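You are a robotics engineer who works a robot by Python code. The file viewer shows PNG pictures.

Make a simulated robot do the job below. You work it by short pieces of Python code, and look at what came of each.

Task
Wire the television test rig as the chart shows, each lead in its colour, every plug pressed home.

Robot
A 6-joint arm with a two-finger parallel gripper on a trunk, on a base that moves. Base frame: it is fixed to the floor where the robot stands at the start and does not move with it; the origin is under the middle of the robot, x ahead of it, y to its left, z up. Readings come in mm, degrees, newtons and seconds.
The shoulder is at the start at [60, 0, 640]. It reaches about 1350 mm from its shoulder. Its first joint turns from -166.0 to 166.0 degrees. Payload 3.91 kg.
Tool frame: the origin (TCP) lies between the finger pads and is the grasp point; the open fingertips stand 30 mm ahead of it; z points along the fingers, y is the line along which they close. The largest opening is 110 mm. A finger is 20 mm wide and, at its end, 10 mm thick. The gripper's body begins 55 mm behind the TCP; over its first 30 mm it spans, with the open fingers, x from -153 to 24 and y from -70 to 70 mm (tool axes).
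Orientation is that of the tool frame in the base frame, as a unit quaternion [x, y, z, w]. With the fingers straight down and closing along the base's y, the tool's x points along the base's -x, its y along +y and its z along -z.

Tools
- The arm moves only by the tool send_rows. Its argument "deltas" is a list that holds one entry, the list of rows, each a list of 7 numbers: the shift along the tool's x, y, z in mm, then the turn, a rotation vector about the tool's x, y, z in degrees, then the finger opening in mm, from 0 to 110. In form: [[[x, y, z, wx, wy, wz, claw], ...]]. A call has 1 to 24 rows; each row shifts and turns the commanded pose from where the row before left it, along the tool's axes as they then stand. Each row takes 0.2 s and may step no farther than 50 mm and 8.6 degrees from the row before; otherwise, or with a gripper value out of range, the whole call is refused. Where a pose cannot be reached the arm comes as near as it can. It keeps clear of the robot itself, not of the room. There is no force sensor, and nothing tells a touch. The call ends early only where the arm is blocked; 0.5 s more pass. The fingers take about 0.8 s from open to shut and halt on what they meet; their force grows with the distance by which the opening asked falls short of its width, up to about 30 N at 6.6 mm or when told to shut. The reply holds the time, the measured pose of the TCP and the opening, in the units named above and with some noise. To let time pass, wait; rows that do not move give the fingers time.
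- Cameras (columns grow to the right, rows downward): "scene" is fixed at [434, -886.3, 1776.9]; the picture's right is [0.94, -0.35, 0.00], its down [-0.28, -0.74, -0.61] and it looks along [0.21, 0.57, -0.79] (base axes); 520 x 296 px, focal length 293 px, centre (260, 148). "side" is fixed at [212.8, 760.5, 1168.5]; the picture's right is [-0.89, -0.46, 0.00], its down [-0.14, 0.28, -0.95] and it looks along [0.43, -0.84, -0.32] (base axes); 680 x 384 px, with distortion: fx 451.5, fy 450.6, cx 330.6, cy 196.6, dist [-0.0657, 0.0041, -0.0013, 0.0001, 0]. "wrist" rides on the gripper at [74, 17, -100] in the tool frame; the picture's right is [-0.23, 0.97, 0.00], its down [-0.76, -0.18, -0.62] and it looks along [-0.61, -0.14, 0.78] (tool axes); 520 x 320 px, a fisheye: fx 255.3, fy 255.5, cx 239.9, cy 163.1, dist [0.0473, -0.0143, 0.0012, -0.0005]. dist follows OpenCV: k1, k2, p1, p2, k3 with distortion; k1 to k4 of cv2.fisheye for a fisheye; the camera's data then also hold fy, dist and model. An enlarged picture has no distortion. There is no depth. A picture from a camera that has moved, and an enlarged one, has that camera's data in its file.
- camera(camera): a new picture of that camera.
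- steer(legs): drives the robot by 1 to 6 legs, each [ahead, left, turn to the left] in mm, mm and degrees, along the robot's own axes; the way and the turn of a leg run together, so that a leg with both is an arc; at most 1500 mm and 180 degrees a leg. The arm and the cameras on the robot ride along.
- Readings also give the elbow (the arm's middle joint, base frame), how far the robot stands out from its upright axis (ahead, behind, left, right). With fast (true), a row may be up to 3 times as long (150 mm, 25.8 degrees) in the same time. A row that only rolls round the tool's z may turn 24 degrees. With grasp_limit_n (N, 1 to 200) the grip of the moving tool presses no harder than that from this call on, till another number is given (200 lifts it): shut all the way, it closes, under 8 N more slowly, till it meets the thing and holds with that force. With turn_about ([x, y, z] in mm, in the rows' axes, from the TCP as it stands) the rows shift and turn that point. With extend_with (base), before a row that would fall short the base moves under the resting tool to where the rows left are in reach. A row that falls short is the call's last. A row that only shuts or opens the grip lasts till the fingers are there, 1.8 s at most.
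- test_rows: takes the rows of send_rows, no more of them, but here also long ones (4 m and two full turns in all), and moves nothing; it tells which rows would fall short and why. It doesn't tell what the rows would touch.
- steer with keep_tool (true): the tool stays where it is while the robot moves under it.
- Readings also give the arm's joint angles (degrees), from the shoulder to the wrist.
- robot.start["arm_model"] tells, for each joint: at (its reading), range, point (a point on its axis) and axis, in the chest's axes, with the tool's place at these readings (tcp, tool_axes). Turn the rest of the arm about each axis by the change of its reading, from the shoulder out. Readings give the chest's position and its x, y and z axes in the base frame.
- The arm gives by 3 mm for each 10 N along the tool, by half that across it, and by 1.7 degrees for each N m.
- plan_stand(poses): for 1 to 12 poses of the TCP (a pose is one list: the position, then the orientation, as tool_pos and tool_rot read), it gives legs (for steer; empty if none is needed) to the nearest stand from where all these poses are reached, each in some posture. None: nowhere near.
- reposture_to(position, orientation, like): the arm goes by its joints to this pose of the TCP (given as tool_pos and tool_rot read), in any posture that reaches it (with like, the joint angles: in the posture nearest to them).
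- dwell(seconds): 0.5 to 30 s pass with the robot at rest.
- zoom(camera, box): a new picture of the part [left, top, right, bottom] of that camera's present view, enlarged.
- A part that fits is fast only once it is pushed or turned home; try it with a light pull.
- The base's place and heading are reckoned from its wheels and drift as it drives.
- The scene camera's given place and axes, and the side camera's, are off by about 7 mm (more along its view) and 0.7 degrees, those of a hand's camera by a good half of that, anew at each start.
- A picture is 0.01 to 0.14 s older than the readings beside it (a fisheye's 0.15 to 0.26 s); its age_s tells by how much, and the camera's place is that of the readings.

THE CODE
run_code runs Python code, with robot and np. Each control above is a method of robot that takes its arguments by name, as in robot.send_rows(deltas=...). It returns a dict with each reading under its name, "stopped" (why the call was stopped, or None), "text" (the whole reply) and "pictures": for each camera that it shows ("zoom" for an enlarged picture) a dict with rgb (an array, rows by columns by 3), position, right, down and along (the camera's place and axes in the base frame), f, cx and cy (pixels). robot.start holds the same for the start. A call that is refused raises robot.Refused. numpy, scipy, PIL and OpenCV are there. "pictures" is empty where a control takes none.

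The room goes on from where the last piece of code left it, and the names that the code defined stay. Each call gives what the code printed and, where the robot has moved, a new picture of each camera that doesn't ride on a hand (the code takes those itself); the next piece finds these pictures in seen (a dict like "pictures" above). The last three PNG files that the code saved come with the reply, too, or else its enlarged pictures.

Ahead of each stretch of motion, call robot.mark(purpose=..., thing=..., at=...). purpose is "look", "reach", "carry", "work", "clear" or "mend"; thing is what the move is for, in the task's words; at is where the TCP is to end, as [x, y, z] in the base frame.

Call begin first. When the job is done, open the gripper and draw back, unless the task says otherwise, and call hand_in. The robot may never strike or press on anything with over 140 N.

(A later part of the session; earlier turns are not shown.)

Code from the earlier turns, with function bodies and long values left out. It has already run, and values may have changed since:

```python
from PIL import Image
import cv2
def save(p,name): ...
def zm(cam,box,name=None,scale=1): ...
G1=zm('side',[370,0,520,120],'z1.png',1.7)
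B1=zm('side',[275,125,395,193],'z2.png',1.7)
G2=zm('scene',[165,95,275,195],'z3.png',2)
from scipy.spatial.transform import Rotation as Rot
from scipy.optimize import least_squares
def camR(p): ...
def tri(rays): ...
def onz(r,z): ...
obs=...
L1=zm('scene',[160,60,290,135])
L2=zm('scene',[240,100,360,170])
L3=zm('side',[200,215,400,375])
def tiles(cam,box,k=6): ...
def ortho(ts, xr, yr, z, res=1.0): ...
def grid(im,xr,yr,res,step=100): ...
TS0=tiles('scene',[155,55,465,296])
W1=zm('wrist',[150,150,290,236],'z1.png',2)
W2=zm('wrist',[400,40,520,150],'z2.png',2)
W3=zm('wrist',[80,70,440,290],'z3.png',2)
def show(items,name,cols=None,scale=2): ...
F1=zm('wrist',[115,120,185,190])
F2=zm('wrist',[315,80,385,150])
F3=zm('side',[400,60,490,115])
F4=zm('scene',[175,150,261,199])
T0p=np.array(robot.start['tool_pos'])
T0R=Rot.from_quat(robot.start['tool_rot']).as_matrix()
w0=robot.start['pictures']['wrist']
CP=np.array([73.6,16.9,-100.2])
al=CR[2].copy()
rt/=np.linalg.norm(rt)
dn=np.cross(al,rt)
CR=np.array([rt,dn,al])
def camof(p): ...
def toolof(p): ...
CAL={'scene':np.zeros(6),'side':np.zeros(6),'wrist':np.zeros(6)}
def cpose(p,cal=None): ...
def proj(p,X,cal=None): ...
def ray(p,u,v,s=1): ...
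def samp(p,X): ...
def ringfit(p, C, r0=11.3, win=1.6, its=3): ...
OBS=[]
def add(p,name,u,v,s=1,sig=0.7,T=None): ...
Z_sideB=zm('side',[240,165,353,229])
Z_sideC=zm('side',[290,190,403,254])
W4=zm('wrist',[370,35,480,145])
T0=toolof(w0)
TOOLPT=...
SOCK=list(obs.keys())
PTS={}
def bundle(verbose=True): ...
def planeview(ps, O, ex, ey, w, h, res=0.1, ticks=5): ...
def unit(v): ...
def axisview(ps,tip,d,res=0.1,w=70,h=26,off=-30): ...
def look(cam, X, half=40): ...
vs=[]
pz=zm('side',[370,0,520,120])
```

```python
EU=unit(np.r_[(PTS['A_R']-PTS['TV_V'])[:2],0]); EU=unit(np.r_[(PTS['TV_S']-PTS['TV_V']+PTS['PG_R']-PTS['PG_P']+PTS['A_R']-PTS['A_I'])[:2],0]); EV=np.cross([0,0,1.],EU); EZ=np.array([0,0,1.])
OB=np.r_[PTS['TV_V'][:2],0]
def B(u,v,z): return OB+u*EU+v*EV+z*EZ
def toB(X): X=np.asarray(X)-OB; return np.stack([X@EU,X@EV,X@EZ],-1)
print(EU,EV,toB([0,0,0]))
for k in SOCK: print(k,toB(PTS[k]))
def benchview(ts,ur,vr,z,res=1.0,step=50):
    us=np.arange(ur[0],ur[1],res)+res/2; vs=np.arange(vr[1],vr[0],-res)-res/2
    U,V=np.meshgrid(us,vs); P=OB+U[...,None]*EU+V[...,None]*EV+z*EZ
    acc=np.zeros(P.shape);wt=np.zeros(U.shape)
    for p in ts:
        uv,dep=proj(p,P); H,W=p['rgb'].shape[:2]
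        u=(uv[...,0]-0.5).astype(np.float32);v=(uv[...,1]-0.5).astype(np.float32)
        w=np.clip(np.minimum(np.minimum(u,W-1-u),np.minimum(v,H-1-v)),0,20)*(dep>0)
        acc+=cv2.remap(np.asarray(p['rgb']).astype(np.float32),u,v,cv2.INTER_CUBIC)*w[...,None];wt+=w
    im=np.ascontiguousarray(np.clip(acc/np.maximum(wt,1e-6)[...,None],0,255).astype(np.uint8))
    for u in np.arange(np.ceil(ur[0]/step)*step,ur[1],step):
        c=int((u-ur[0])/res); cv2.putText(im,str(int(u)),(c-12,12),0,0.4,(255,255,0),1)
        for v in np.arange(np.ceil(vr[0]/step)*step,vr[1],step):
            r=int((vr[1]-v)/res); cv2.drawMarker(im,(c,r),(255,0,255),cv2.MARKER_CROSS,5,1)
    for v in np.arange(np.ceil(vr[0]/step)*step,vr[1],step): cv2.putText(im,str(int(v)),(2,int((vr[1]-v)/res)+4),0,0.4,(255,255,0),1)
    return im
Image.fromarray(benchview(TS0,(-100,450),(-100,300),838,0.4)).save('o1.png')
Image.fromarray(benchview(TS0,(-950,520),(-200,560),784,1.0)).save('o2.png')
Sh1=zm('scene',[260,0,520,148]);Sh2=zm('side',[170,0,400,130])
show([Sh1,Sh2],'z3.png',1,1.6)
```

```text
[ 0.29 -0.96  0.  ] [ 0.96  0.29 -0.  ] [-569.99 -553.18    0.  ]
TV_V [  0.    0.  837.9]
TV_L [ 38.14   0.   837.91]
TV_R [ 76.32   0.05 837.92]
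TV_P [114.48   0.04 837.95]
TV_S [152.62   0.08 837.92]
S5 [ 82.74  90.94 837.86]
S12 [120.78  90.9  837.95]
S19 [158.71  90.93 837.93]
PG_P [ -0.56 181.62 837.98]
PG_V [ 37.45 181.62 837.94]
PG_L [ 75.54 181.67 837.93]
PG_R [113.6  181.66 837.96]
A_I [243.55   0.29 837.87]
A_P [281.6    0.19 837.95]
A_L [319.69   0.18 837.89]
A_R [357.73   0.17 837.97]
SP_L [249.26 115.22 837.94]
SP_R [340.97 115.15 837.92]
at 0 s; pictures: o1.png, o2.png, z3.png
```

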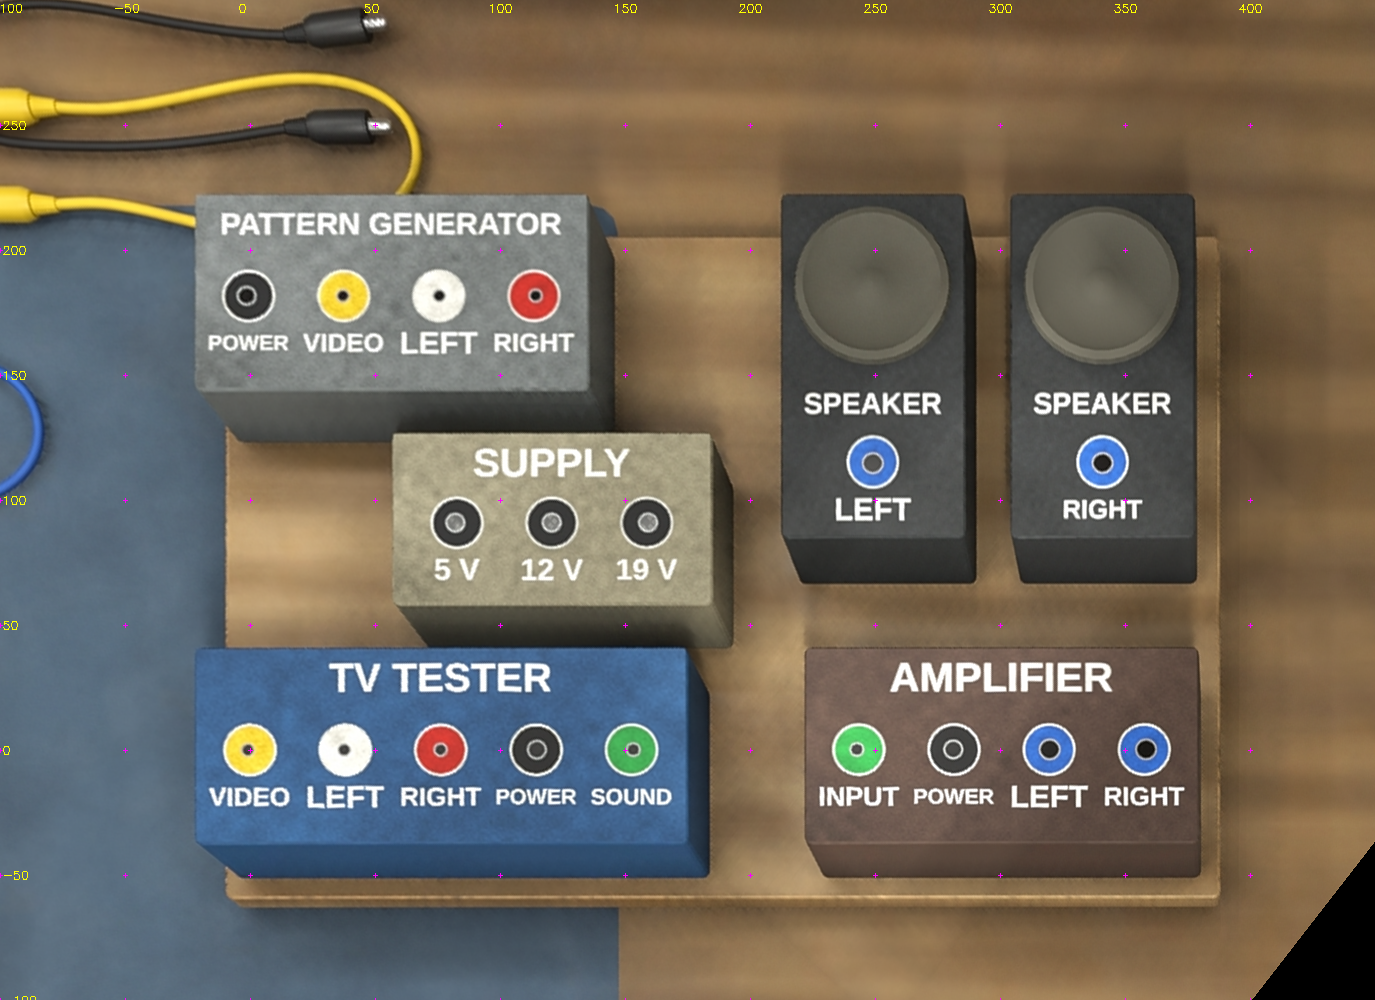

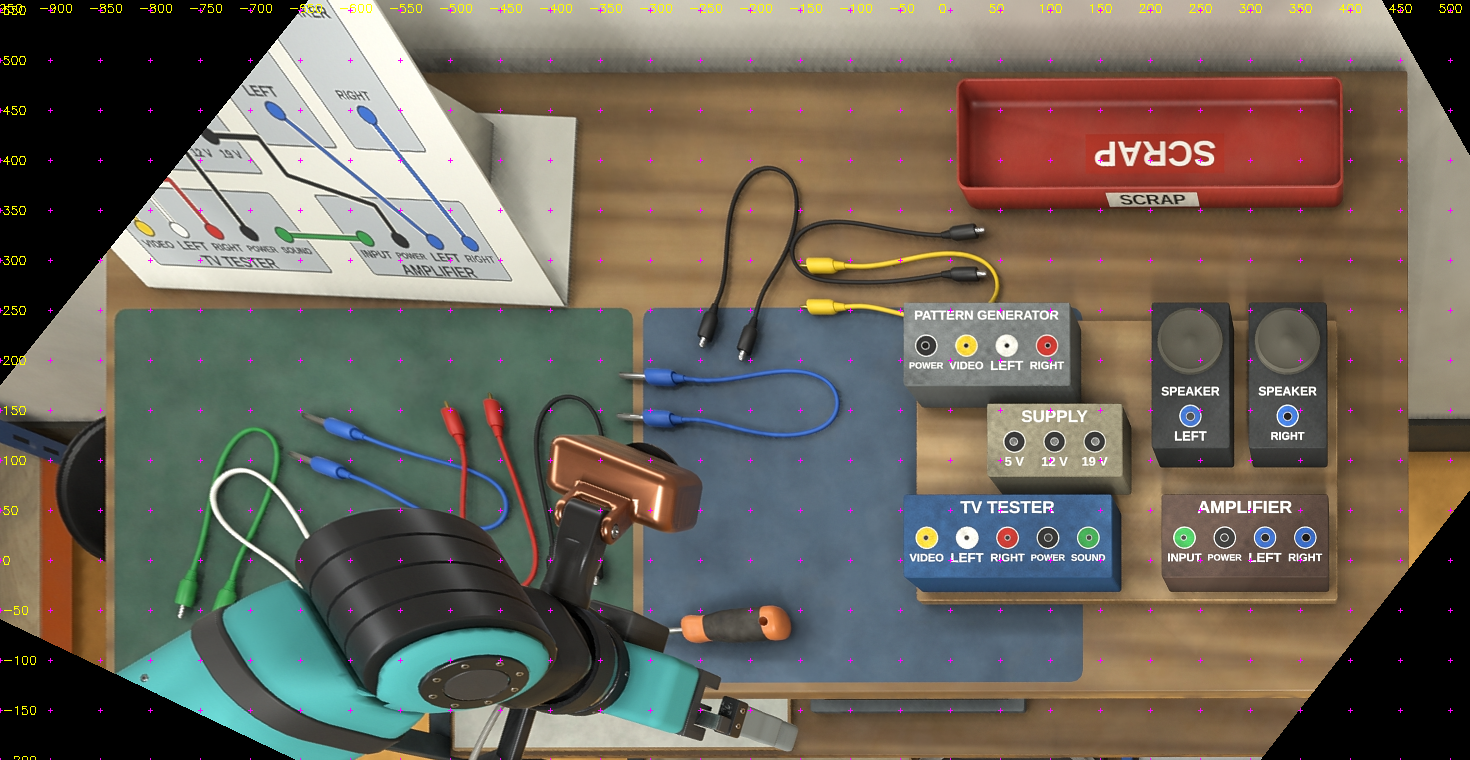

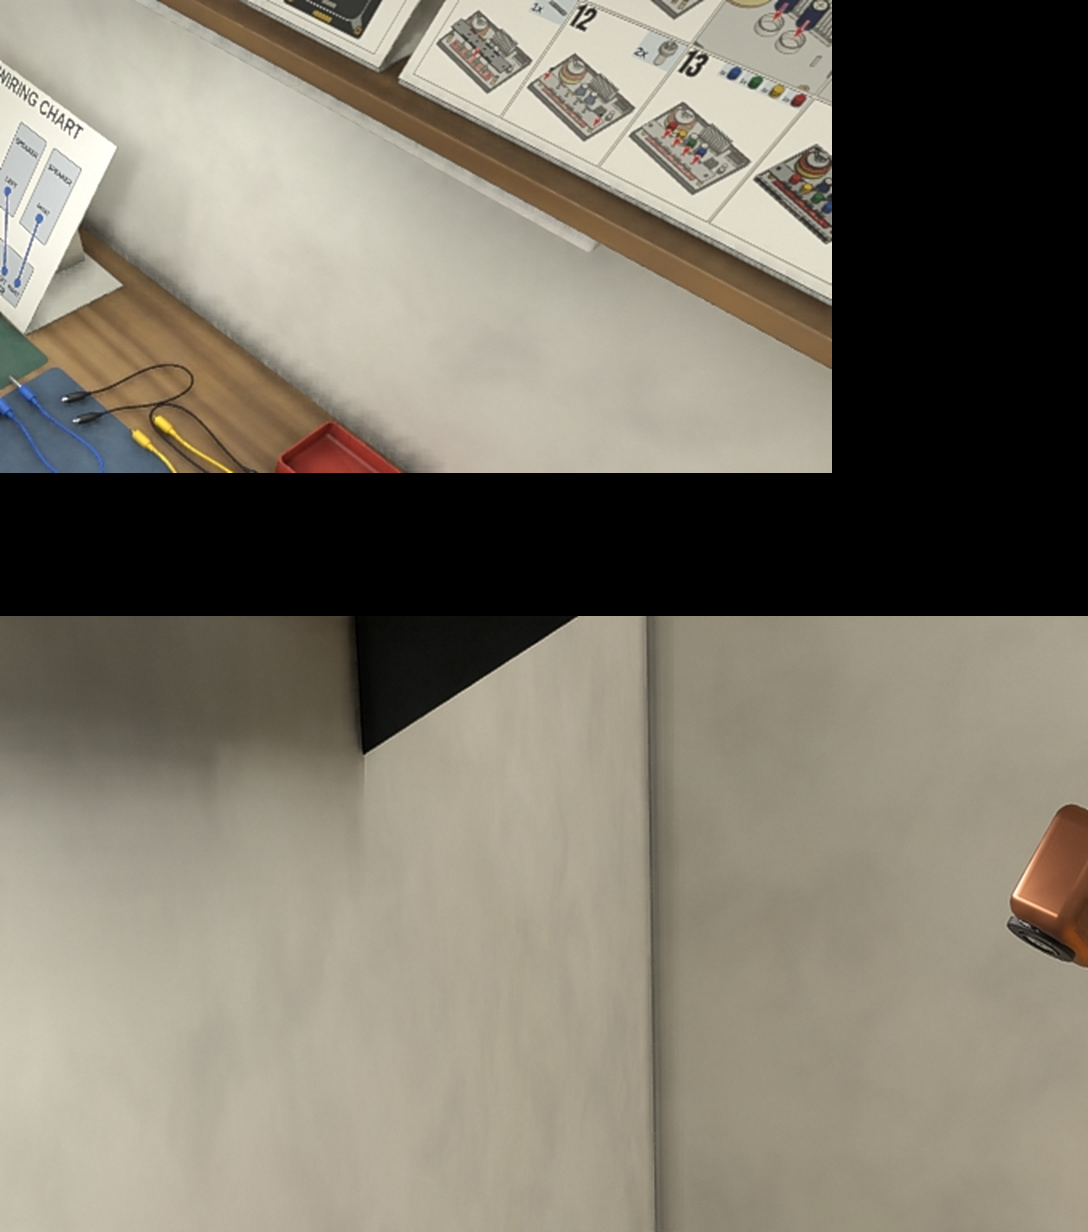

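```python
def onplane(r,O,n): o,d=r; return o+d*((np.array(O)-o)@n)/(d@n)
print('bracket foot',toB(onplane(ray(Sh2,362,137,1.6),B(0,490,0),EV)))
for v in (200,250,300): print('shelf edge',v,toB(onplane(ray(Sh1,830,368,1.6),B(0,v,0),EV)),toB(onplane(ray(Sh1,165,0,1.6),B(0,v,0),EV)))
AM=robot.start['arm_model']; JI=[0,1,3,4,5,6]
CH_p=np.array(robot.start['chest position']); CH_R=np.array(robot.start['chest axes']).T
Q0=np.array(AM['at'])[JI]; QR=np.array(AM['range'])[JI]; QP=np.array(AM['point'])[JI]; QA=np.array([unit(a) for a in np.array(AM['axis'])[JI]])
def orth(M): U,_,V=np.linalg.svd(M); return U@V
TA=orth(np.array(AM['tool_axes']).T); TP=np.array(AM['tcp']); CH_R=orth(CH_R)
def rv(a): 
    t=np.linalg.norm(a)
    if t<1e-12: return np.eye(3)
    k=a/t;K=np.array([[0,-k[2],k[1]],[k[2],0,-k[0]],[-k[1],k[0],0]]); return np.eye(3)+np.sin(t)*K+(1-np.cos(t))*K@K
def lg(R): return Rot.from_matrix(R).as_rotvec()
def fk(q,full=False):
    R=CH_R.copy();t=CH_p.copy();ps=[];ax=[]
    for i in range(6):
        ps.append(R@QP[i]+t);ax.append(R@QA[i])
        Ri=rv(QA[i]*np.radians(q[i]-Q0[i])); t=t+R@(QP[i]-Ri@QP[i]); R=R@Ri
    return (R@TP+t,R@TA,np.array(ps),np.array(ax)) if full else (R@TP+t,R@TA)
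def ik(p,R,q,its=40):
    q=np.array(q,float)
    for _ in range(its):
        pp,RR,ps,ax=fk(q,True); e=np.r_[p-pp,300*lg(R@RR.T)]
        if np.linalg.norm(e)<0.02: break
        J=np.vstack([np.cross(ax,pp-ps).T,300*ax.T]); dq=np.linalg.solve(J.T@J+4*np.eye(6),J.T@e); m=abs(dq).max()
        q+=np.degrees(dq*min(1,0.3/m))
    return q,np.linalg.norm(e)
def hdir(az): a=np.radians(az); return np.cos(a)*EU+np.sin(a)*EV   # bench azimuth: 0=+u, 90=+v
def ori(az,t):
    # fingers lean by t towards bench azimuth az; t>0: wrist camera low (inserting), t<0 -> use ori(az_tip+180,-theta) for grasping
    h=hdir(az); a=np.radians(t); z=np.sin(a)*h-np.cos(a)*EZ; x=-np.cos(a)*h-np.sin(a)*EZ
    return np.array([x,np.cross(z,x),z]).T
print(fk(Q0)[0],T0[0],ori(-16.8+90,0))
def allik(p,R):
    sol=[]
    for q4 in (-120,-40,40,120):
      for q5 in (-60,60):
        for q6 in (-120,0,120):
            q,e=ik(p,R,[-np.degrees(np.arctan2(p[1],p[0]-60)),15,100,q4,q5,q6])
            q=(q+180)%360-180
            if e<0.5 and q[2]>0 and q[1]<90 and not any(abs(q-s).max()<1 for s in sol): sol.append(q)
    return [(np.round(s).astype(int).tolist(),'ok' if((s>QR[:,0])&(s<QR[:,1])).all() else 'LIM') for s in sol]
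picks={'b2':(-285,143,177),'b1':(-615,92,152),'k1':(-385,0,-95),'k2':(-205,225,-105),'k3':(15,310,0),'y':(-125,250,180),'r':(-497,130,102),'w':(-590,-30,-45),'g':(-765,-35,-105),'top-u':(80,15,180),'mat-u':(-200,60,180),'mat-v':(-120,0,-90),'mat+v':(-120,150,90)}
for k,(u,v,az) in picks.items(): print(k,allik(B(u,v,810),ori(az+180,-30)))
for k in ('A_R','SP_R','TV_V','PG_P','PG_R','S5'):
    for az in (90,45,0,-45): print(k,az,allik(PTS[k]+[0,0,30],ori(az,60)))
```

```text
bracket foot [ 440.54  490.   1217.71]
shelf edge 200 [ 392.17  200.   1384.97] [-138.43  200.   1387.92]
shelf edge 250 [ 391.57  250.   1352.04] [-184.56  250.   1355.25]
shelf edge 300 [ 390.97  300.   1319.1 ] [-230.7   300.   1322.57]
[ 466.2  -362.85 1045.31] [ 468.7  -364.9  1044.22] [[-1.  0.  0.]
 [ 0.  1. -0.]
 [-0.  0. -1.]]
b2 [([14, 18, 99, -153, -80, -126], 'ok'), ([14, 18, 99, 27, 80, 54], 'ok')]
b1 [([-14, 0, 121, -144, -51, -86], 'ok'), ([-14, 0, 121, 36, 51, 94], 'ok')]
k1 [([0, 8, 112, 174, -90, 170], 'LIM'), ([0, 8, 112, -6, 90, -10], 'ok')]
k2 [([8, 33, 74, 175, -102, 171], 'LIM'), ([8, 33, 74, -5, 102, -9], 'ok')]
k3 [([13, 37, 69, 151, -62, 71], 'ok'), ([13, 37, 69, -29, 62, -109], 'ok')]
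y [([19, 35, 72, -156, -92, -129], 'ok'), ([19, 35, 72, 24, 92, 51], 'ok')]
r [([-8, -1, 122, -161, -32, -35], 'ok'), ([-8, -1, 122, 19, 32, 145], 'ok')]
w [([-28, 1, 120, 164, -85, 152], 'ok'), ([-28, 1, 120, -16, 85, -28], 'ok')]
g [([-35, 5, 116, -164, -85, -152], 'LIM'), ([-35, 5, 116, 16, 85, 28], 'ok')]
top-u [([39, 33, 75, -163, -97, -147], 'ok'), ([39, 33, 75, 17, 97, 33], 'ok')]
mat-u [([23, 16, 101, -157, -84, -136], 'ok'), ([23, 16, 101, 23, 84, 44], 'ok')]
mat-v [([19, 18, 98, 163, -89, 148], 'ok'), ([19, 18, 98, -17, 89, -32], 'ok')]
mat+v [([22, 14, 104, -152, -41, -57], 'ok'), ([22, 14, 104, 28, 41, 123], 'ok')]
A_R 90 [([54, 41, 63, -117, -67, 87], 'ok'), ([54, 41, 63, 63, 67, -93], 'ok')]
A_R 45 [([48, 31, 81, -120, -20, 112], 'ok'), ([48, 31, 81, 60, 20, -69], 'ok')]
A_R 0 [([39, 32, 78, 115, -32, -100], 'ok'), ([39, 32, 78, -65, 32, 80], 'ok')]
A_R -45 [([35, 45, 55, 119, -79, -84], 'ok'), ([35, 45, 55, -61, 79, 96], 'ok')]
SP_R 90 [([47, 44, 57, -118, -62, 93], 'ok'), ([47, 44, 57, 62, 62, -87], 'ok')]
SP_R 45 [([41, 35, 74, -137, -16, 132], 'ok'), ([41, 35, 74, 43, 16, -48], 'ok')]
SP_R 0 [([33, 38, 68, 118, -40, -102], 'ok'), ([33, 38, 68, -62, 40, 78], 'ok')]
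SP_R -45 [([30, 56, 35, 120, -88, -90], 'ok'), ([30, 56, 35, -60, 88, 90], 'ok')]
TV_V 90 [([43, 10, 111, -105, -51, 72], 'ok'), ([43, 10, 111, 75, 51, -108], 'ok')]
TV_V 45 [([32, 3, 119, -52, -5, 50], 'ok'), ([32, 3, 119, 128, 5, -130], 'ok')]
TV_V 0 [([20, 8, 113, 102, -45, -74], 'ok'), ([21, 8, 113, -78, 45, 106], 'ok')]
TV_V -45 [([18, 20, 97, 121, -85, -61], 'ok'), ([18, 20, 97, -59, 85, 119], 'ok')]
PG_P 90 [([31, 19, 98, -105, -42, 81], 'ok'), ([31, 19, 98, 75, 42, -99], 'ok')]
PG_P 45 [([21, 15, 104, 96, -6, -92], 'ok'), ([21, 15, 104, -84, 6, 87], 'ok')]
PG_P 0 [([12, 22, 95, 109, -53, -78], 'ok'), ([12, 22, 95, -71, 53, 102], 'ok')]
PG_P -45 [([11, 35, 74, 124, -95, -66], 'ok'), ([11, 35, 74, -56, 95, 114], 'ok')]
PG_R 90 [([36, 27, 86, -110, -48, 85], 'ok'), ([36, 27, 86, 70, 48, -95], 'ok')]
PG_R 45 [([28, 22, 95, 173, -4, -172], 'LIM'), ([28, 22, 95, -7, 4, 7], 'ok')]
PG_R 0 [([19, 28, 86, 110, -48, -84], 'ok'), ([19, 28, 86, -70, 48, 96], 'ok')]
PG_R -45 [([17, 41, 62, 122, -92, -73], 'ok'), ([17, 41, 62, -58, 92, 107], 'ok')]
S5 90 [([41, 20, 97, -108, -50, 78], 'ok'), ([41, 20, 97, 72, 50, -102], 'ok')]
S5 45 [([31, 14, 106, -94, -3, 92], 'ok'), ([31, 14, 106, 87, 3, -88], 'ok')]
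S5 0 [([21, 19, 99, 106, -45, -79], 'ok'), ([21, 19, 99, -74, 45, 101], 'ok')]
S5 -45 [([19, 31, 79, 121, -87, -67], 'ok'), ([19, 31, 79, -59, 87, 113], 'ok')]
at 0 s; pictures: none, as the robot has not moved
```

```python
from scipy.interpolate import PchipInterpolator, CubicSpline
import itertools
ZT=783.3; ZB=837.9
BOXES={'TV':(-22,175,-37,41,0,ZB),'SUP':(57,185,58,127,0,ZB),'PG':(-22,135,144,222,0,ZB),'AMP':(222,379,-37,41,0,ZB),'SPL':(213,286,85,222,0,ZB+3),'SPR':(304,378,85,222,0,ZB+3),
 'board':(-34,388,-44,230,0,796),'table':(-845,458,-133,490,700,ZT),'tray':(20,395,350,470,0,822),'chart':(-810,-372,255,450,0,1090),'shelf':(-900,500,270,490,1300,1700),'wall':(-2000,2000,490,600,0,2500),'driver':(-365,-155,-85,-50,0,816)}
def boxpts(x,y,z,n=5): return np.array(list(itertools.product(np.linspace(*x,n),np.linspace(*y,n),np.linspace(*z,n))))
def prism(poly,ys):
    poly=np.array(poly,float); out=[]
    for a,b in zip(poly,np.roll(poly,-1,0)):
        for s in np.linspace(0,1,4,endpoint=False):
            for y in ys: q=a+(b-a)*s; out.append([q[0],y,q[1]])
    return np.array(out)
def cyl(r,zs): return np.array([[r*np.cos(a),r*np.sin(a),z] for a in np.linspace(0,6.283,16,endpoint=False) for z in zs])
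def parts(w):
    f=np.vstack([boxpts((-10,10),(s*w/2,s*(w/2+10)),(3,30),3) for s in(-1,1)]); f2=np.vstack([boxpts((-12,12),(s*w/2,s*(w/2+17)),(-52,3),3) for s in(-1,1)])
    return {'tips':f,'fing':f2,'rail':boxpts((-24,24),(-53,53),(-100,-54),7),'cam':prism([(86,-96),(97,-112),(78,-127),(62,-111)],[5,19,33]),
     'orange':np.vstack([prism([(-153,-76),(-120,-56),(-95,-108),(-125,-131)],np.linspace(-48,48,7)),prism([(-157,-67),(-120,-53)],[-20,0,20])]),'wrist':np.vstack([cyl(36,(-105,-135,-165)),cyl(60,(-180,-205,-240))])}
def bdist(P,b):
    lo=np.array(b[0::2]);hi=np.array(b[1::2]); d=np.maximum(lo-P,P-hi); return np.linalg.norm(np.maximum(d,0),axis=1)+np.minimum(d.max(1),0)
DONE={}
def clear(poses,qs=None,lim=25):
    best={}
    bx=dict(BOXES)
    for k in DONE:
        c=toB(PTS[k]); bx['plug '+k]=(c[0]-7,c[0]+7,c[1]-7,c[1]+7,0,ZB+50)
    for i,(p,R,w) in enumerate(poses):
        pp={k:(toB(p+v@R.T),0) for k,v in parts(w).items()}
        if qs is not None:
            ps=fk(qs[i],True)[2]; pp['forearm']=(toB(np.linspace(ps[3],ps[4],12)),55)
        for k,(P,r) in pp.items():
            for n,b in bx.items():
                d=bdist(P,b).min()-r
                if d<lim and d<best.get((k,n),(1e9,))[0]: best[(k,n)]=(round(float(d),1),i)
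    return best
ST={'p':T0p.copy(),'R':T0[1].copy(),'w':110.,'q':Q0.copy()}
def azt(R):
    y=R[:,1]; h=unit(np.cross(y,EZ)); az=np.degrees(np.arctan2(h@EV,h@EU)); t=np.degrees(np.arctan2(R[:,2]@h,-R[2,2])); return az,t
print(azt(ori(33,-30)),azt(ST['R']))
def plan(keys,ref=(0,0,0),step=42,astep=7.8,ease=3,minrows=2):
    # keys: (point, az, tilt, opening) for tool point ref; smooth path from the present pose
    ref=np.array(ref,float); az0,t0=azt(ST['R']); az0+=360*np.round((keys[0][1]-az0)/360)
    dR=lg(ori(az0,t0).T@ST['R'])
    K=np.array([np.r_[toB(ST['p']+ST['R']@ref),az0,t0,ST['w']]]+[np.r_[toB(k[0]),k[1],k[2],k[3]] for k in keys])
    d=np.diff(K,axis=0); c=np.maximum(np.linalg.norm(d[:,:3],axis=1)/step,np.hypot(d[:,3],d[:,4])/astep)+1e-3
    s=np.r_[0,np.cumsum(c**0.8)]; f=PchipInterpolator(s,K); ss=np.linspace(0,s[-1],400); V=f(ss)
    def pose(v,fr):
        R=ori(v[3],v[4])@rv(dR*max(0,1-fr*1.0)); return B(*v[:3])-R@ref,R
    Ps=[pose(v,x/s[-1]) for v,x in zip(V,ss)]
    cc=np.r_[0,np.cumsum([max(np.linalg.norm(b[0]-a[0])/step,np.degrees(np.linalg.norm(lg(a[1].T@b[1])))/astep) for a,b in zip(Ps,Ps[1:])])]+np.linspace(0,1e-6,400)
    for n in range(minrows,200):
        wv=np.minimum(1,np.minimum(np.arange(n)+1,n-np.arange(n))/ease)
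        if wv.sum()>=cc[-1]: break
    sk=np.interp(np.cumsum(wv)/wv.sum()*cc[-1],cc,ss)
    return [pose(f(x),x/s[-1])+(float(np.clip(f(x)[5],0,110)),) for x in sk]
def torows(poses):
    p,R=ST['p'],ST['R']; rows=[]
    for pp,RR,w in poses:
        rows.append([*map(float,R.T@(pp-p)),*map(float,np.degrees(lg(R.T@RR))),float(w)]); p,R=pp,RR
    return rows
def check(poses,lim=25):
    q=ST['q'];qs=[]
    for p,R,w in poses:
        q,e=ik(p,R,q); qs.append(q)
        if e>0.5: print('IK fail',len(qs),e)
    qs=np.array(qs); rows=np.array(torows(poses))
    print('rows',len(poses),'max step',np.linalg.norm(rows[:,:3],axis=1).max().round(1),np.linalg.norm(rows[:,3:6],axis=1).max().round(1),'| q min',qs.min(0).round(),'max',qs.max(0).round(),'dq',abs(np.diff(np.vstack([ST['q'],qs]),axis=0)).max(0).round(), 'LIMIT!' if ((qs<QR[:,0]+2)|(qs>QR[:,1]-2)).any() else '')
    print('near:',clear(poses,qs,lim))
LOG=[]
def sync(r):
    w=robot.camera(camera='wrist')['pictures']['wrist']; p,R=toolof(w)
    ST.update(p=p,R=R,q=np.array(r['joint angles'])[JI],width=r['width'],t=r['t'],raw=np.array(r['tool_pos'])); return w
def run(poses,**kw):
    rows=torows(poses)
    for i in range(0,len(rows),24):
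        r=robot.send_rows(deltas=[rows[i:i+24]],**kw)
        if r['stopped']: print('STOPPED',r['stopped'],r['text']); break
    sync(r); ST['w']=poses[-1][2]; LOG.append((poses[-1],dict(ST)))
    print('t',r['t'],'err(b)',toB(ST['p'])-toB(poses[-1][0]),np.degrees(lg(ST['R']@poses[-1][1].T)),'width',r['width'],'q',ST['q'])
    return r
def mark(purpose,thing,at): robot.mark(purpose=purpose,thing=thing,at=[float(round(a,1)) for a in at])
def grasp_pose(face,az_tip,th,zsurf,gap=0.7,front=2.5):
    # face: centre of the plug's front face; the front finger corner ends 'front' mm behind it, the low corner 'gap' above the surface
    R=ori(az_tip+180,-th); d=hdir(az_tip)
    p=np.array(face,float)-d*front-R@np.array([10,0,30.]); p[2]=zsurf+gap-(R@np.array([-10,0,30.]))[2]
    return p,R
face=PTS['b2B']-30*hdir(177); pg,Rg=grasp_pose(face,177,29,ZT)
print(toB(face),toB(pg))
poses=plan([(B(-215,60,965),30,-14,60),(pg+[0,0,55],-3,-29,34)]); check(poses)
print(robot.test_rows(deltas=[torows(poses)])['text'])
```

```text
(np.float64(33.0), np.float64(-29.999999999999993)) (np.float64(73.29400575789782), np.float64(-0.11289856136263729))
[-296.78  138.84  790.12] [-271.03  137.49  815.09]
rows 15 max step 39.3 7.3 | q min [ 14.  -4.  90.  -1.  85. -39.] max [40. 16. 98. 25. 92. 56.] dq [4. 2. 1. 4. 2. 9.] 
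near: {}
every row is in reach
at 0 s; pictures: scene, side
```

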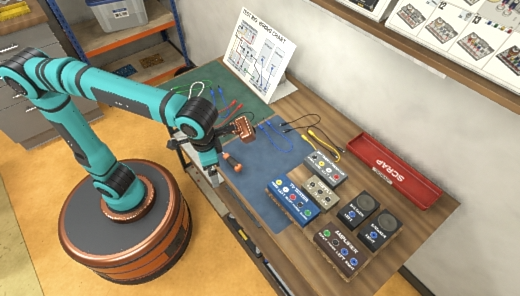

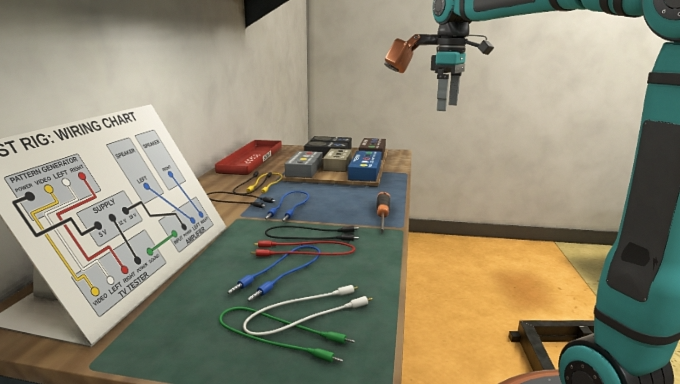

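```python
mark('reach','blue lead, first plug',pg)
r=run(poses); print(r['text'])
Wa=look('wrist',face+[0,0,0],55); show([Wa],'z1.png')
Sa=look('side',ST['p']-[0,0,45],70); show([Sa],'z2.png')
show([r['pictures']['wrist']] if 'wrist' in r['pictures'] else [robot.camera(camera='wrist')['pictures']['wrist']],'z3.png')
for n in('b2A','b2B','k2A','k2B'): print(n,proj(Wa,PTS[n])[0]*2)
```

```text
t 4.6 err(b) [-0.12 -1.25  3.06] [-0.21 -0.02 -0.15] width 33.6 q [14.5 15.1 95.  25.3 84.7 56.3]
t: 4.6
tool_pos: [745.5, -87.2, 871.1]
tool_rot: [0.599, 0.761, 0.154, -0.196]
width: 33.6
joint angles: [14.5, 15.1, 0.0, 95.0, 25.3, 84.7, 56.3]
elbow: [254.0, -51.2, 1198.3]
joints allow a turn about the tool's z of: [110.0, -220.0]
robot x, y, heading: [-6.1, -0.7, 0.1]
stands out: [840.0, 305.0, 305.0, 305.0]
chest position: [61.7, 0.9, 639.6]
chest axes: [[1.0, 0.0, -0.0041], [0.0, 1.0, 0.0008], [0.0041, -0.0008, 1.0]]
b2A [829.09 201.66]
b2B [458.35 282.65]
k2A [1232.83  850.95]
k2B [1179.4  1203.28]
at 5 s; pictures: scene, side, z1.png, z2.png, z3.png
```

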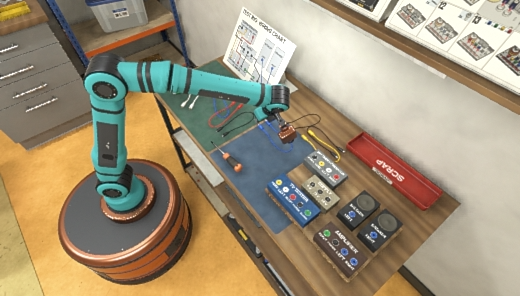

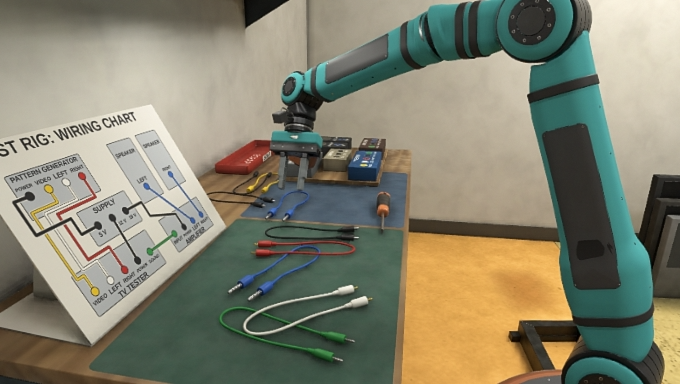

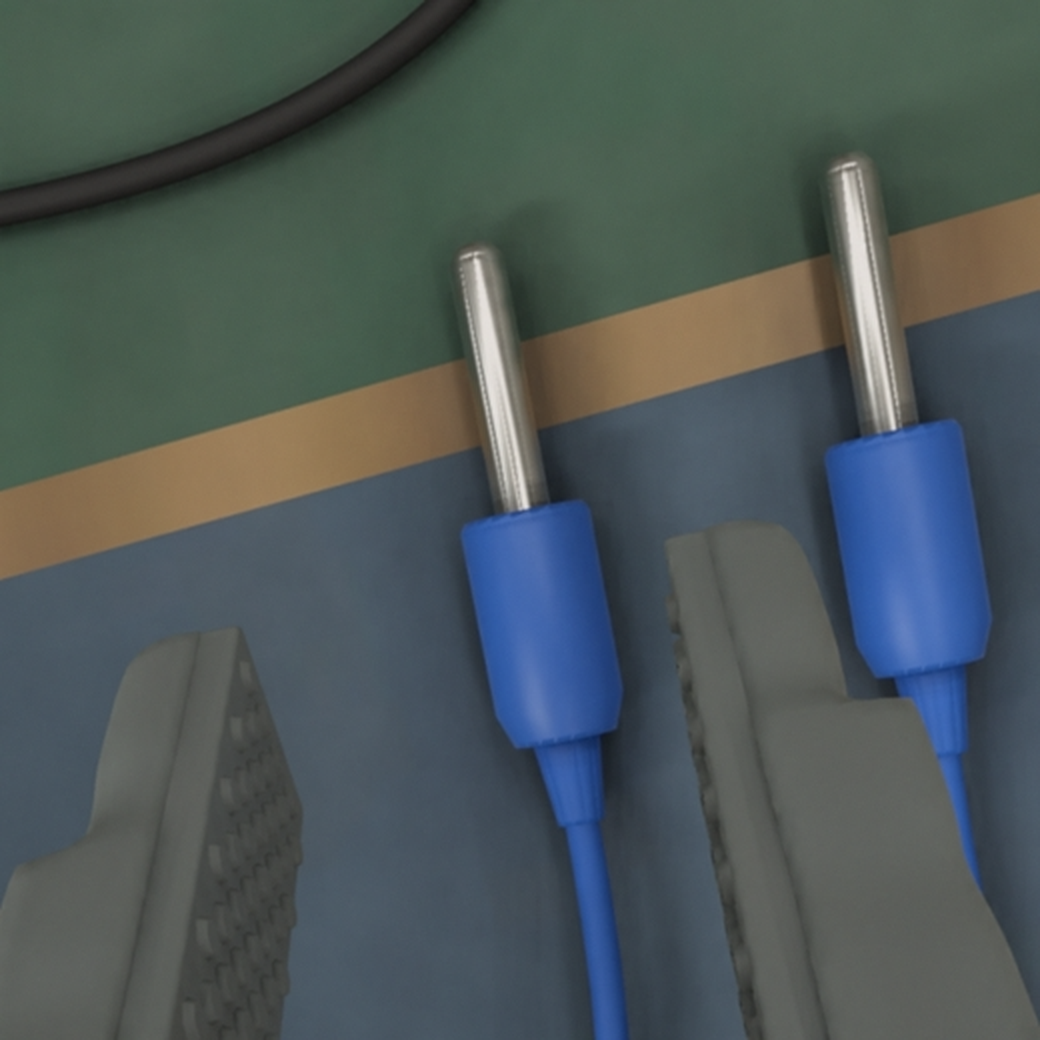

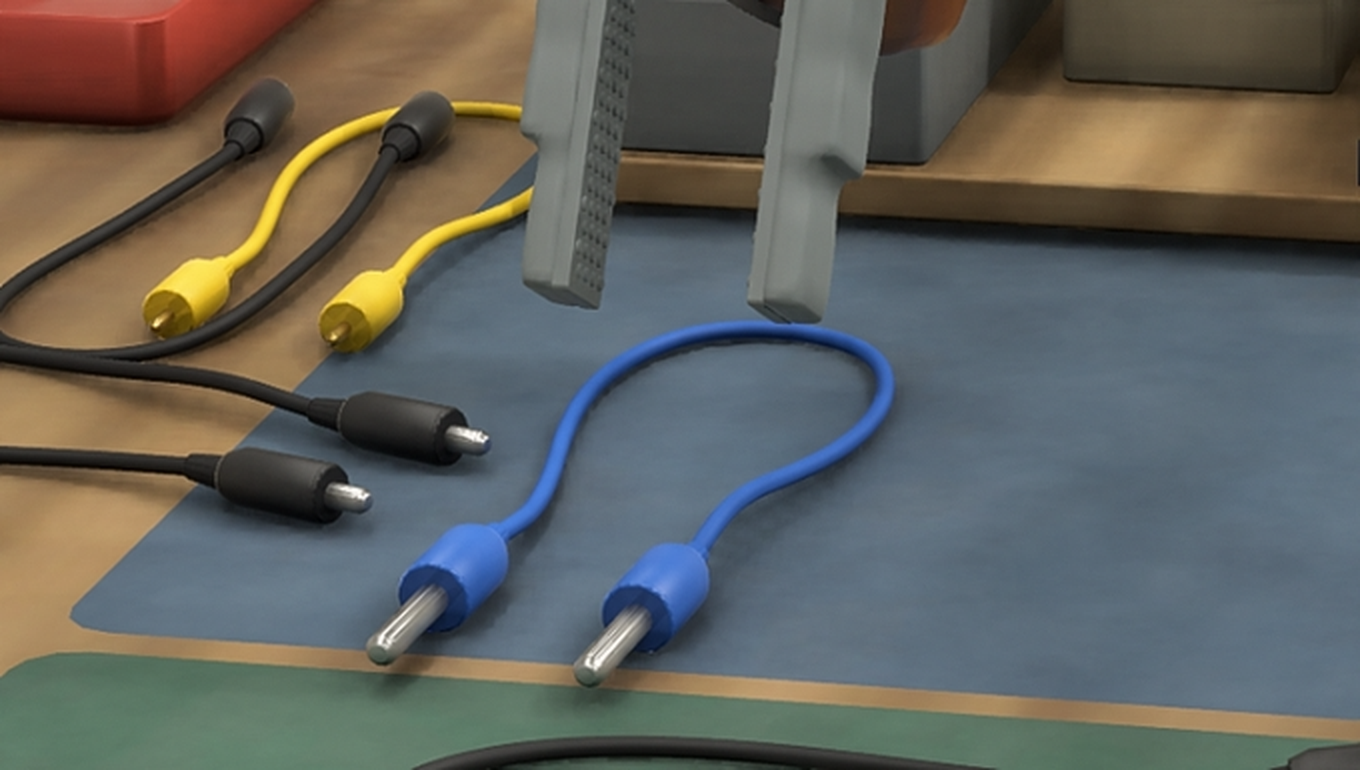

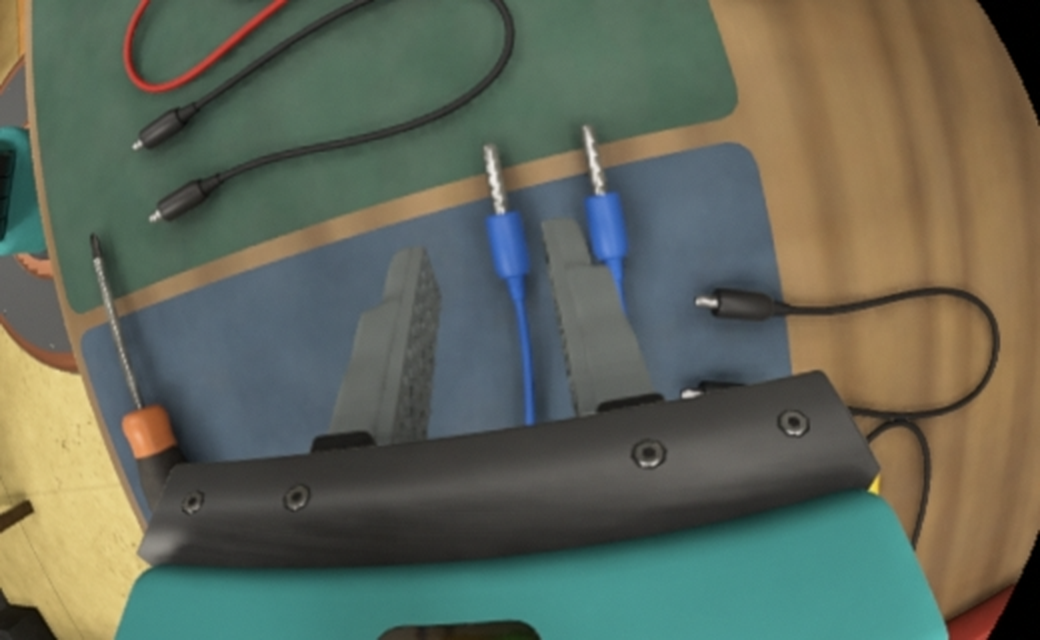

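```python
print(r['pictures'].keys(), ST['p'],ST['raw'],Rot.from_matrix(ST['R']).as_quat().round(4).tolist(), poses[-1][0])
print(Wa['position'],Wa['age_s'])
print('fk',fk(ST['q'])[0], 'fk at start',fk(Q0)[0])
T1=toolof(Wa)
for s in(-1,1):
  for x in (10,-10):
    X=T1[0]+T1[1]@np.array([x*0.983,(33.6/2+.3)*s,30.]); print(x,s,proj(Wa,X)[0]*2,proj(Sa,X)[0]*2)
Ca=look('scene',ST['p']-[0,0,20],70); show([Ca],'z1.png')
for n in('pm+','r+-','r--','r++','r-+'):print(n,proj(Ca,T1[0]+T1[1]@PTS[n])[0]*2)
Wb=zm('wrist',[20,20,200,200]);show([Wb],'z2.png')
Wc=zm('wrist',[280,30,440,190]);show([Wc],'z3.png')
for n in('k1A','k1B','sdt'): print(n,proj(Wb,PTS[n])[0]*2)
for n in('k2A','b2A'): print(n,proj(Wc,PTS[n])[0]*2)
```

```text
dict_keys([]) [746.21 -88.17 873.15] [745.5 -87.2 871.1] [0.5994, 0.7609, 0.1536, -0.1955] [747.45 -87.93 870.09]
[758.9 -68.4 996.4] 0.234
fk [743.11 -85.67 875.49] fk at start [ 466.2  -362.85 1045.31]
10 -1 [242.8  622.21] [727.93 311.22]
-10 -1 [307.45 813.51] [756.87 331.41]
10 1 [657.42 536.98] [552.68 297.91]
-10 1 [692.38 740.73] [584.64 318.2 ]
pm+ [353.98 326.07]
r+- [400.01 211.93]
r-- [468.26 332.5 ]
r++ [652.19  90.03]
r-+ [719.27 205.39]
k1A [497.79 609.72]
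k1B [428.43 442.47]
sdt [330.24 622.18]
k2A [310.15 810.29]
b2A [ 60.65 409.05]
at 5 s; pictures: z1.png, z2.png, z3.png
```

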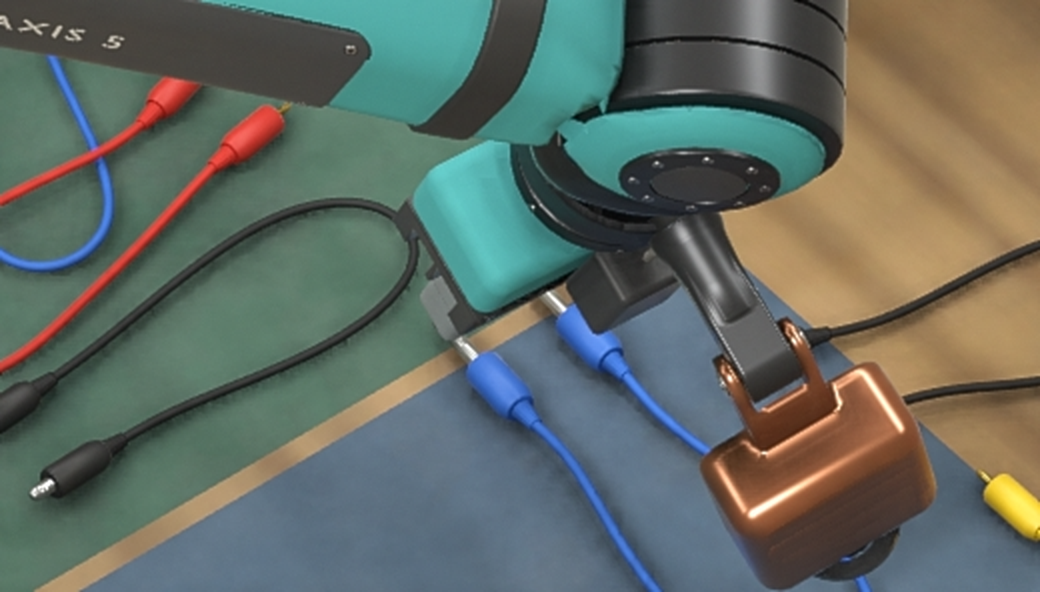

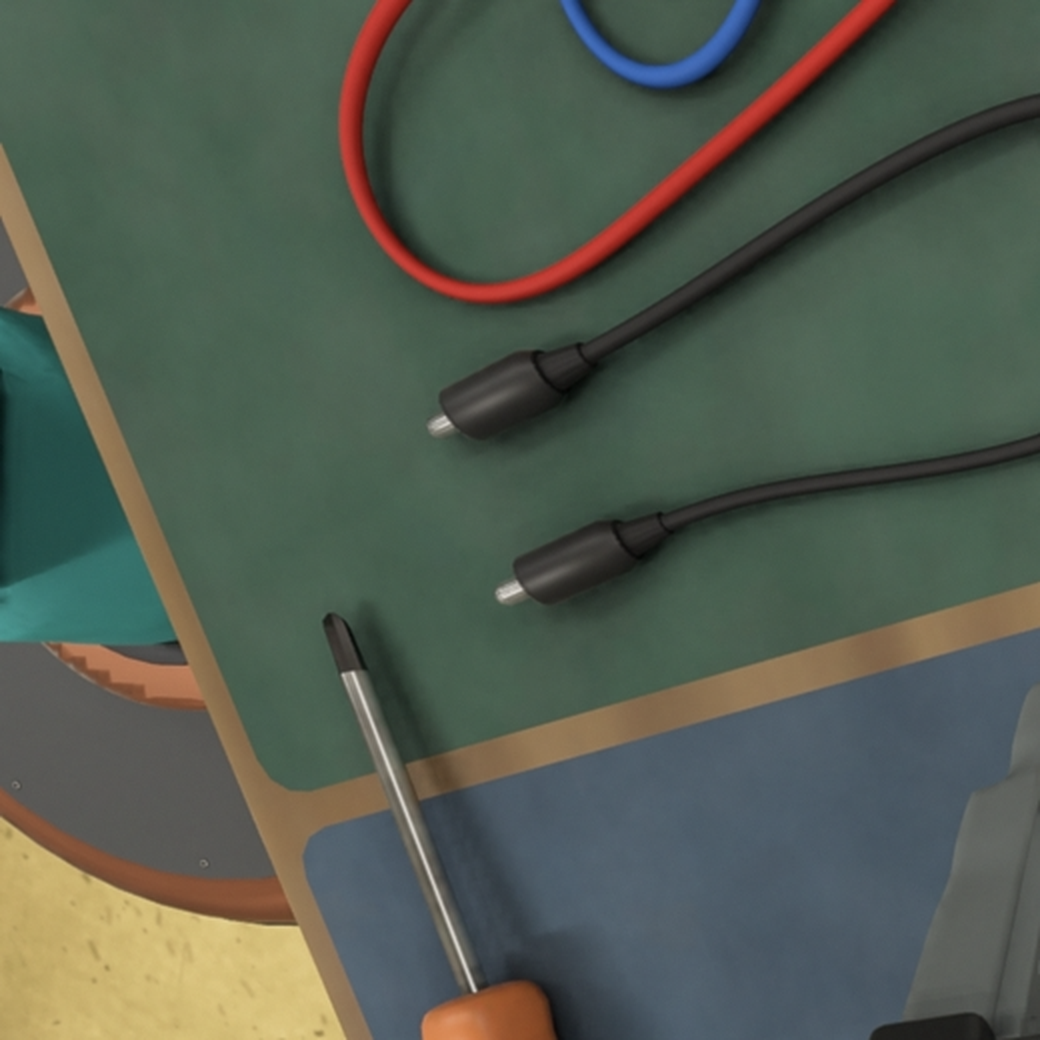

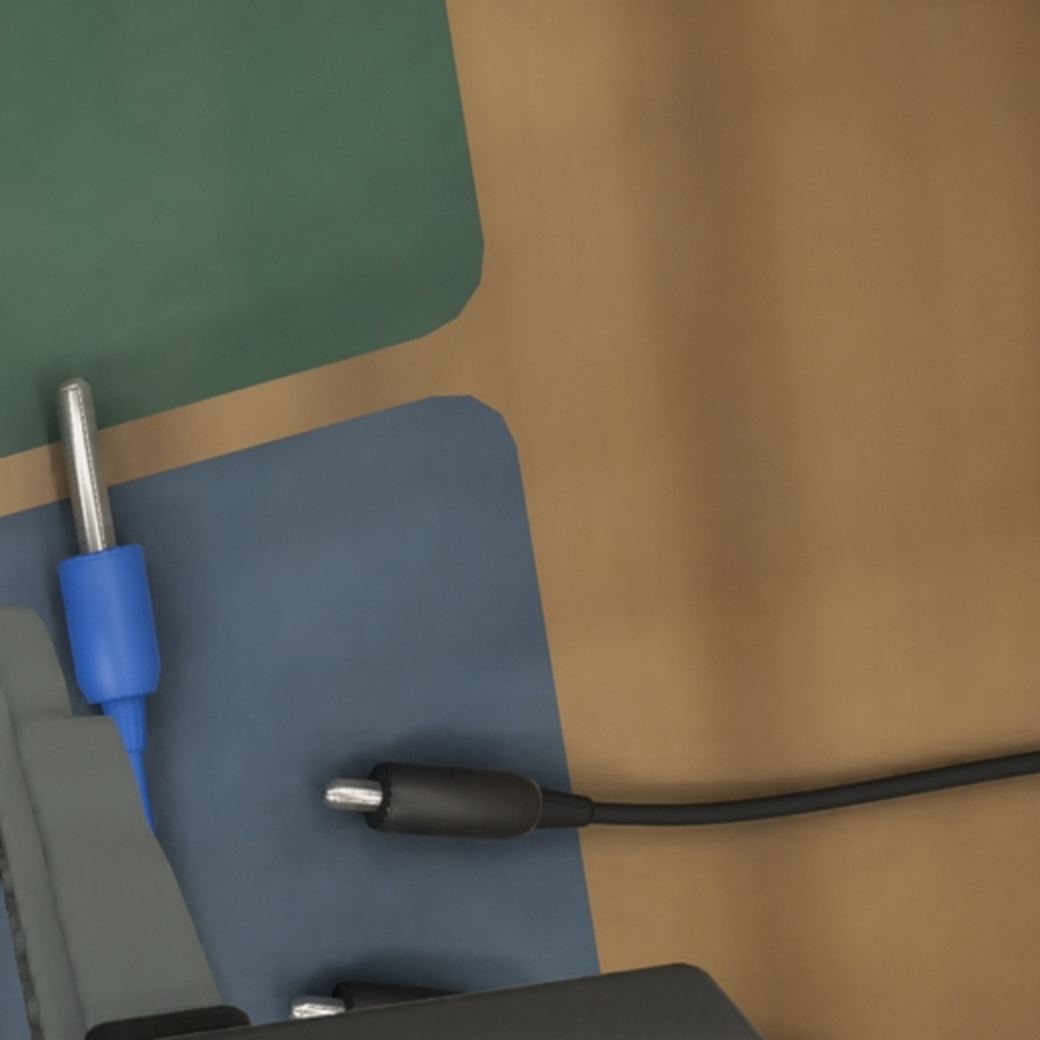

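```python
add(Wa,'b2B',476,244,2,1.5);add(Wa,'b2A',848,153,2,1.5)
add(Wb,'k1A',497,596,2,1);add(Wb,'k1B',428,429,2,1);add(Wb,'sdt',329,613,2,1)
add(Wc,'k2A',324,794,2,1);add(Wc,'k2B',291,1006,2,1.5)
add(Ca,'k1A',30,494,2,1)
EXTRA={}
for n,(u,v),(a,b),X in [('t1',(241,628),(748,302),(9.83,-17.1,30)),('t2',(303,815),(779,323),(-9.83,-17.1,30)),('t3',(666,540),(570,287),(9.83,17.1,30)),('t4',None or (np.nan,0),(600,308),(-9.83,17.1,30))]:
    TOOLPT[n]=X+(0.3,); add(Sa,n,a,b,2,1,T1)
    if np.isfinite(u): add(Wa,n,u,v,2,2,T1)
add(Ca,'r--',466,338,2,1.5,T1);add(Ca,'r+-',391,215,2,1.5,T1)
DP={}
def pkey(T): return tuple(np.round(T[0],0))
def cpose(p,cal=None,dp=None):
    cal=cal or CAL
    if '_R' not in p: p['_R']=camR(p); p['_c']=camof(p)
    c=cal[p['_c']]; R=p['_R']; o=np.array(p['position'])+R.T@c[:3]; R=rv(np.radians(c[3:]))@R
    if dp is not None and p['_c']=='wrist':
        if '_T' not in p: p['_T']=toolof(p)
        d=dp[pkey(p['_T'])]; Q=rv(np.radians(d[3:])); o=p['_T'][0]+d[:3]+Q@(o-p['_T'][0]); R=R@Q.T
    return o,R
def proj(p,X,cal=None,dp=None):
    o,R=cpose(p,cal,dp); c=(np.asarray(X,float)-o)@R.T
    return np.stack([p['cx']+p['f']*c[...,0]/c[...,2],p['cy']+p['f']*c[...,1]/c[...,2]],-1),c[...,2]
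def bundle(verbose=True,sp=0.7,sa=0.15):
    names=sorted({o[1] for o in OBS}); keys=sorted({pkey(o[5]) for o in OBS if o[5] is not None}|{pkey(toolof(o[0])) for o in OBS if camof(o[0])=='wrist'})
    x0=[CAL['scene'],CAL['side'],CAL['wrist']]
    for n in names:
        if n in PTS: x0.append(PTS[n])
        elif n in TOOLPT: x0.append(np.array(TOOLPT[n][:3],float))
        else: x0.append(tri([ray(o[0],o[2],o[3]) for o in OBS if o[1]==n])[0])
    x0+= [DP.get(k,np.zeros(6)) for k in keys]
    x0=np.concatenate(x0); idx={n:18+3*i for i,n in enumerate(names)}; n0=18+3*len(names)
    groups={}
    for j,o in enumerate(OBS): groups.setdefault(id(o[0]),[]).append(j)
    UV=np.array([o[2:4] for o in OBS]);SG=np.array([o[4] for o in OBS])[:,None]; KK=[None if o[5] is None else pkey(o[5]) for o in OBS]
    def res(x,det=False):
        cal={'scene':x[:6],'side':x[6:12],'wrist':x[12:18]}; P={n:x[i:i+3] for n,i in idx.items()}
        dp={k:x[n0+6*i:n0+6*i+6] for i,k in enumerate(keys)}; Q={k:rv(np.radians(d[3:])) for k,d in dp.items()}
        r=np.zeros((len(OBS),2))
        for js in groups.values():
            X=[P[OBS[j][1]] if KK[j] is None else OBS[j][5][0]+dp[KK[j]][:3]+Q[KK[j]]@OBS[j][5][1]@P[OBS[j][1]] for j in js]
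            r[js]=(proj(OBS[js[0]][0],np.array(X),cal,dp)[0]-UV[js])/SG[js]
        if det: return r
        out=[r.ravel(),x[:6]/[5,5,12,.5,.5,.5],x[6:12]/[5,5,12,.5,.5,.5],x[12:18]/[3,3,4,.3,.3,.3]]+[d/([sp]*3+[sa]*3) for d in dp.values()]
        for n in names:
            if n in TOOLPT: out.append((P[n]-TOOLPT[n][:3])/TOOLPT[n][3])
        zs=np.array([P[n][2] for n in SOCK]); out.append((zs-zs.mean())/0.15)
        for g in (['b1A','b1B','b2A','b2B'],['k1A','k1B','k2A','k2B'],['rA','rB','yA','yB','wA']):
            z=np.array([P[n][2] for n in g]); out.append((z-z.mean())/1.0)
        m=np.array([1,-1,1]); out+= [(P['s1']-m*P['s4'])/0.1,(P['s2']-m*P['s3'])/0.1,(P['s1']-P['s2'])[[0,2]]/0.1,(P['pm+']-m*P['pp+'])/0.1,(P['pm-']-m*P['pp-'])/0.1,(P['pm+']*[-1,1,1]-P['pm-'])/0.1,(P['t1']-m*P['t3'])/0.1,(P['t2']-m*P['t4'])/0.1,(P['t1']-P['pm+'])[[0,2]]/0.1,(P['t2']-P['pm-'])[[0,2]]/0.1]
        return np.concatenate(out)
    s=least_squares(res,x0,loss='soft_l1',f_scale=2,x_scale='jac',max_nfev=30)
    x=s.x; CAL['scene'],CAL['side'],CAL['wrist']=x[:6],x[6:12],x[12:18]
    for n,i in idx.items(): PTS[n]=x[i:i+3]
    for i,k in enumerate(keys): DP[k]=x[n0+6*i:n0+6*i+6]; print('pose',np.array(k),DP[k])
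    sd=np.sqrt(np.diag(np.linalg.inv(s.jac.T@s.jac)))
    r=res(x,True); print('rms',np.sqrt((r**2).mean())); print(CAL); print(sd[:18])
    for j,o in enumerate(OBS):
        if abs(r[j]).max()>2.5: print('big',j,o[0]['_c'],o[1],r[j])
    for n in (names if verbose is True else verbose): print(n,PTS[n],sd[idx[n]:idx[n]+3])
bundle(['b2A','b2B','k1A','k1B','k2A','k2B','TV_V','TV_S','A_R','PG_P','t1','pm+','yA','gA'])
print(np.linalg.norm(PTS['TV_V']-PTS['TV_S'])/4)
```

```text
pose [ 469. -365. 1044.] [ 0.31  0.42  0.23 -0.08  0.09  0.09]
pose [746. -88. 873.] [-0.47 -0.44 -0.21 -0.1  -0.17 -0.08]
rms 0.49395381007340855
{'scene': array([ 4.85, -2.94,  8.21,  0.08,  0.19, -0.64]), 'side': array([-1.42,  1.02, 13.39,  0.36, -0.04,  0.07]), 'wrist': array([-2.84, -2.95, -4.14,  0.2 , -0.15,  0.17])}
[1.81 2.15 2.63 0.11 0.09 0.1  2.13 0.92 2.37 0.04 0.11 0.05 0.22 0.39 0.44 0.14 0.08 0.07]
b2A [775.38 -20.29 789.04] [0.79 0.82 0.76]
b2B [735.76 -30.15 788.34] [0.75 0.79 0.75]
k1A [566.82 -60.37 791.22] [0.7  0.76 0.7 ]
k1B [550.06 -22.03 787.73] [0.74 0.81 0.71]
k2A [826.03 -90.03 788.28] [0.84 0.84 0.81]
k2B [ 824.65 -130.74  788.07] [0.88 0.91 0.81]
TV_V [ 695.51 -386.08  836.49] [0.68 0.72 0.63]
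TV_S [ 740.06 -532.87  836.5 ] [0.87 0.95 0.64]
A_R [ 799.92 -730.3   836.55] [1.23 1.38 0.66]
PG_P [ 870.38 -332.44  836.57] [0.88 0.85 0.65]
t1 [  9.79 -17.35  29.94] [0.12 0.16 0.14]
pm+ [  9.82 -55.28  29.96] [0.1  0.17 0.14]
yA [ 932.31 -161.05  788.34] [1.18 1.22 0.85]
gA [416.16 331.25 787.63] [1.39 1.71 1.24]
38.35086398437344
at 5 s; pictures: none, as the robot has not moved
```

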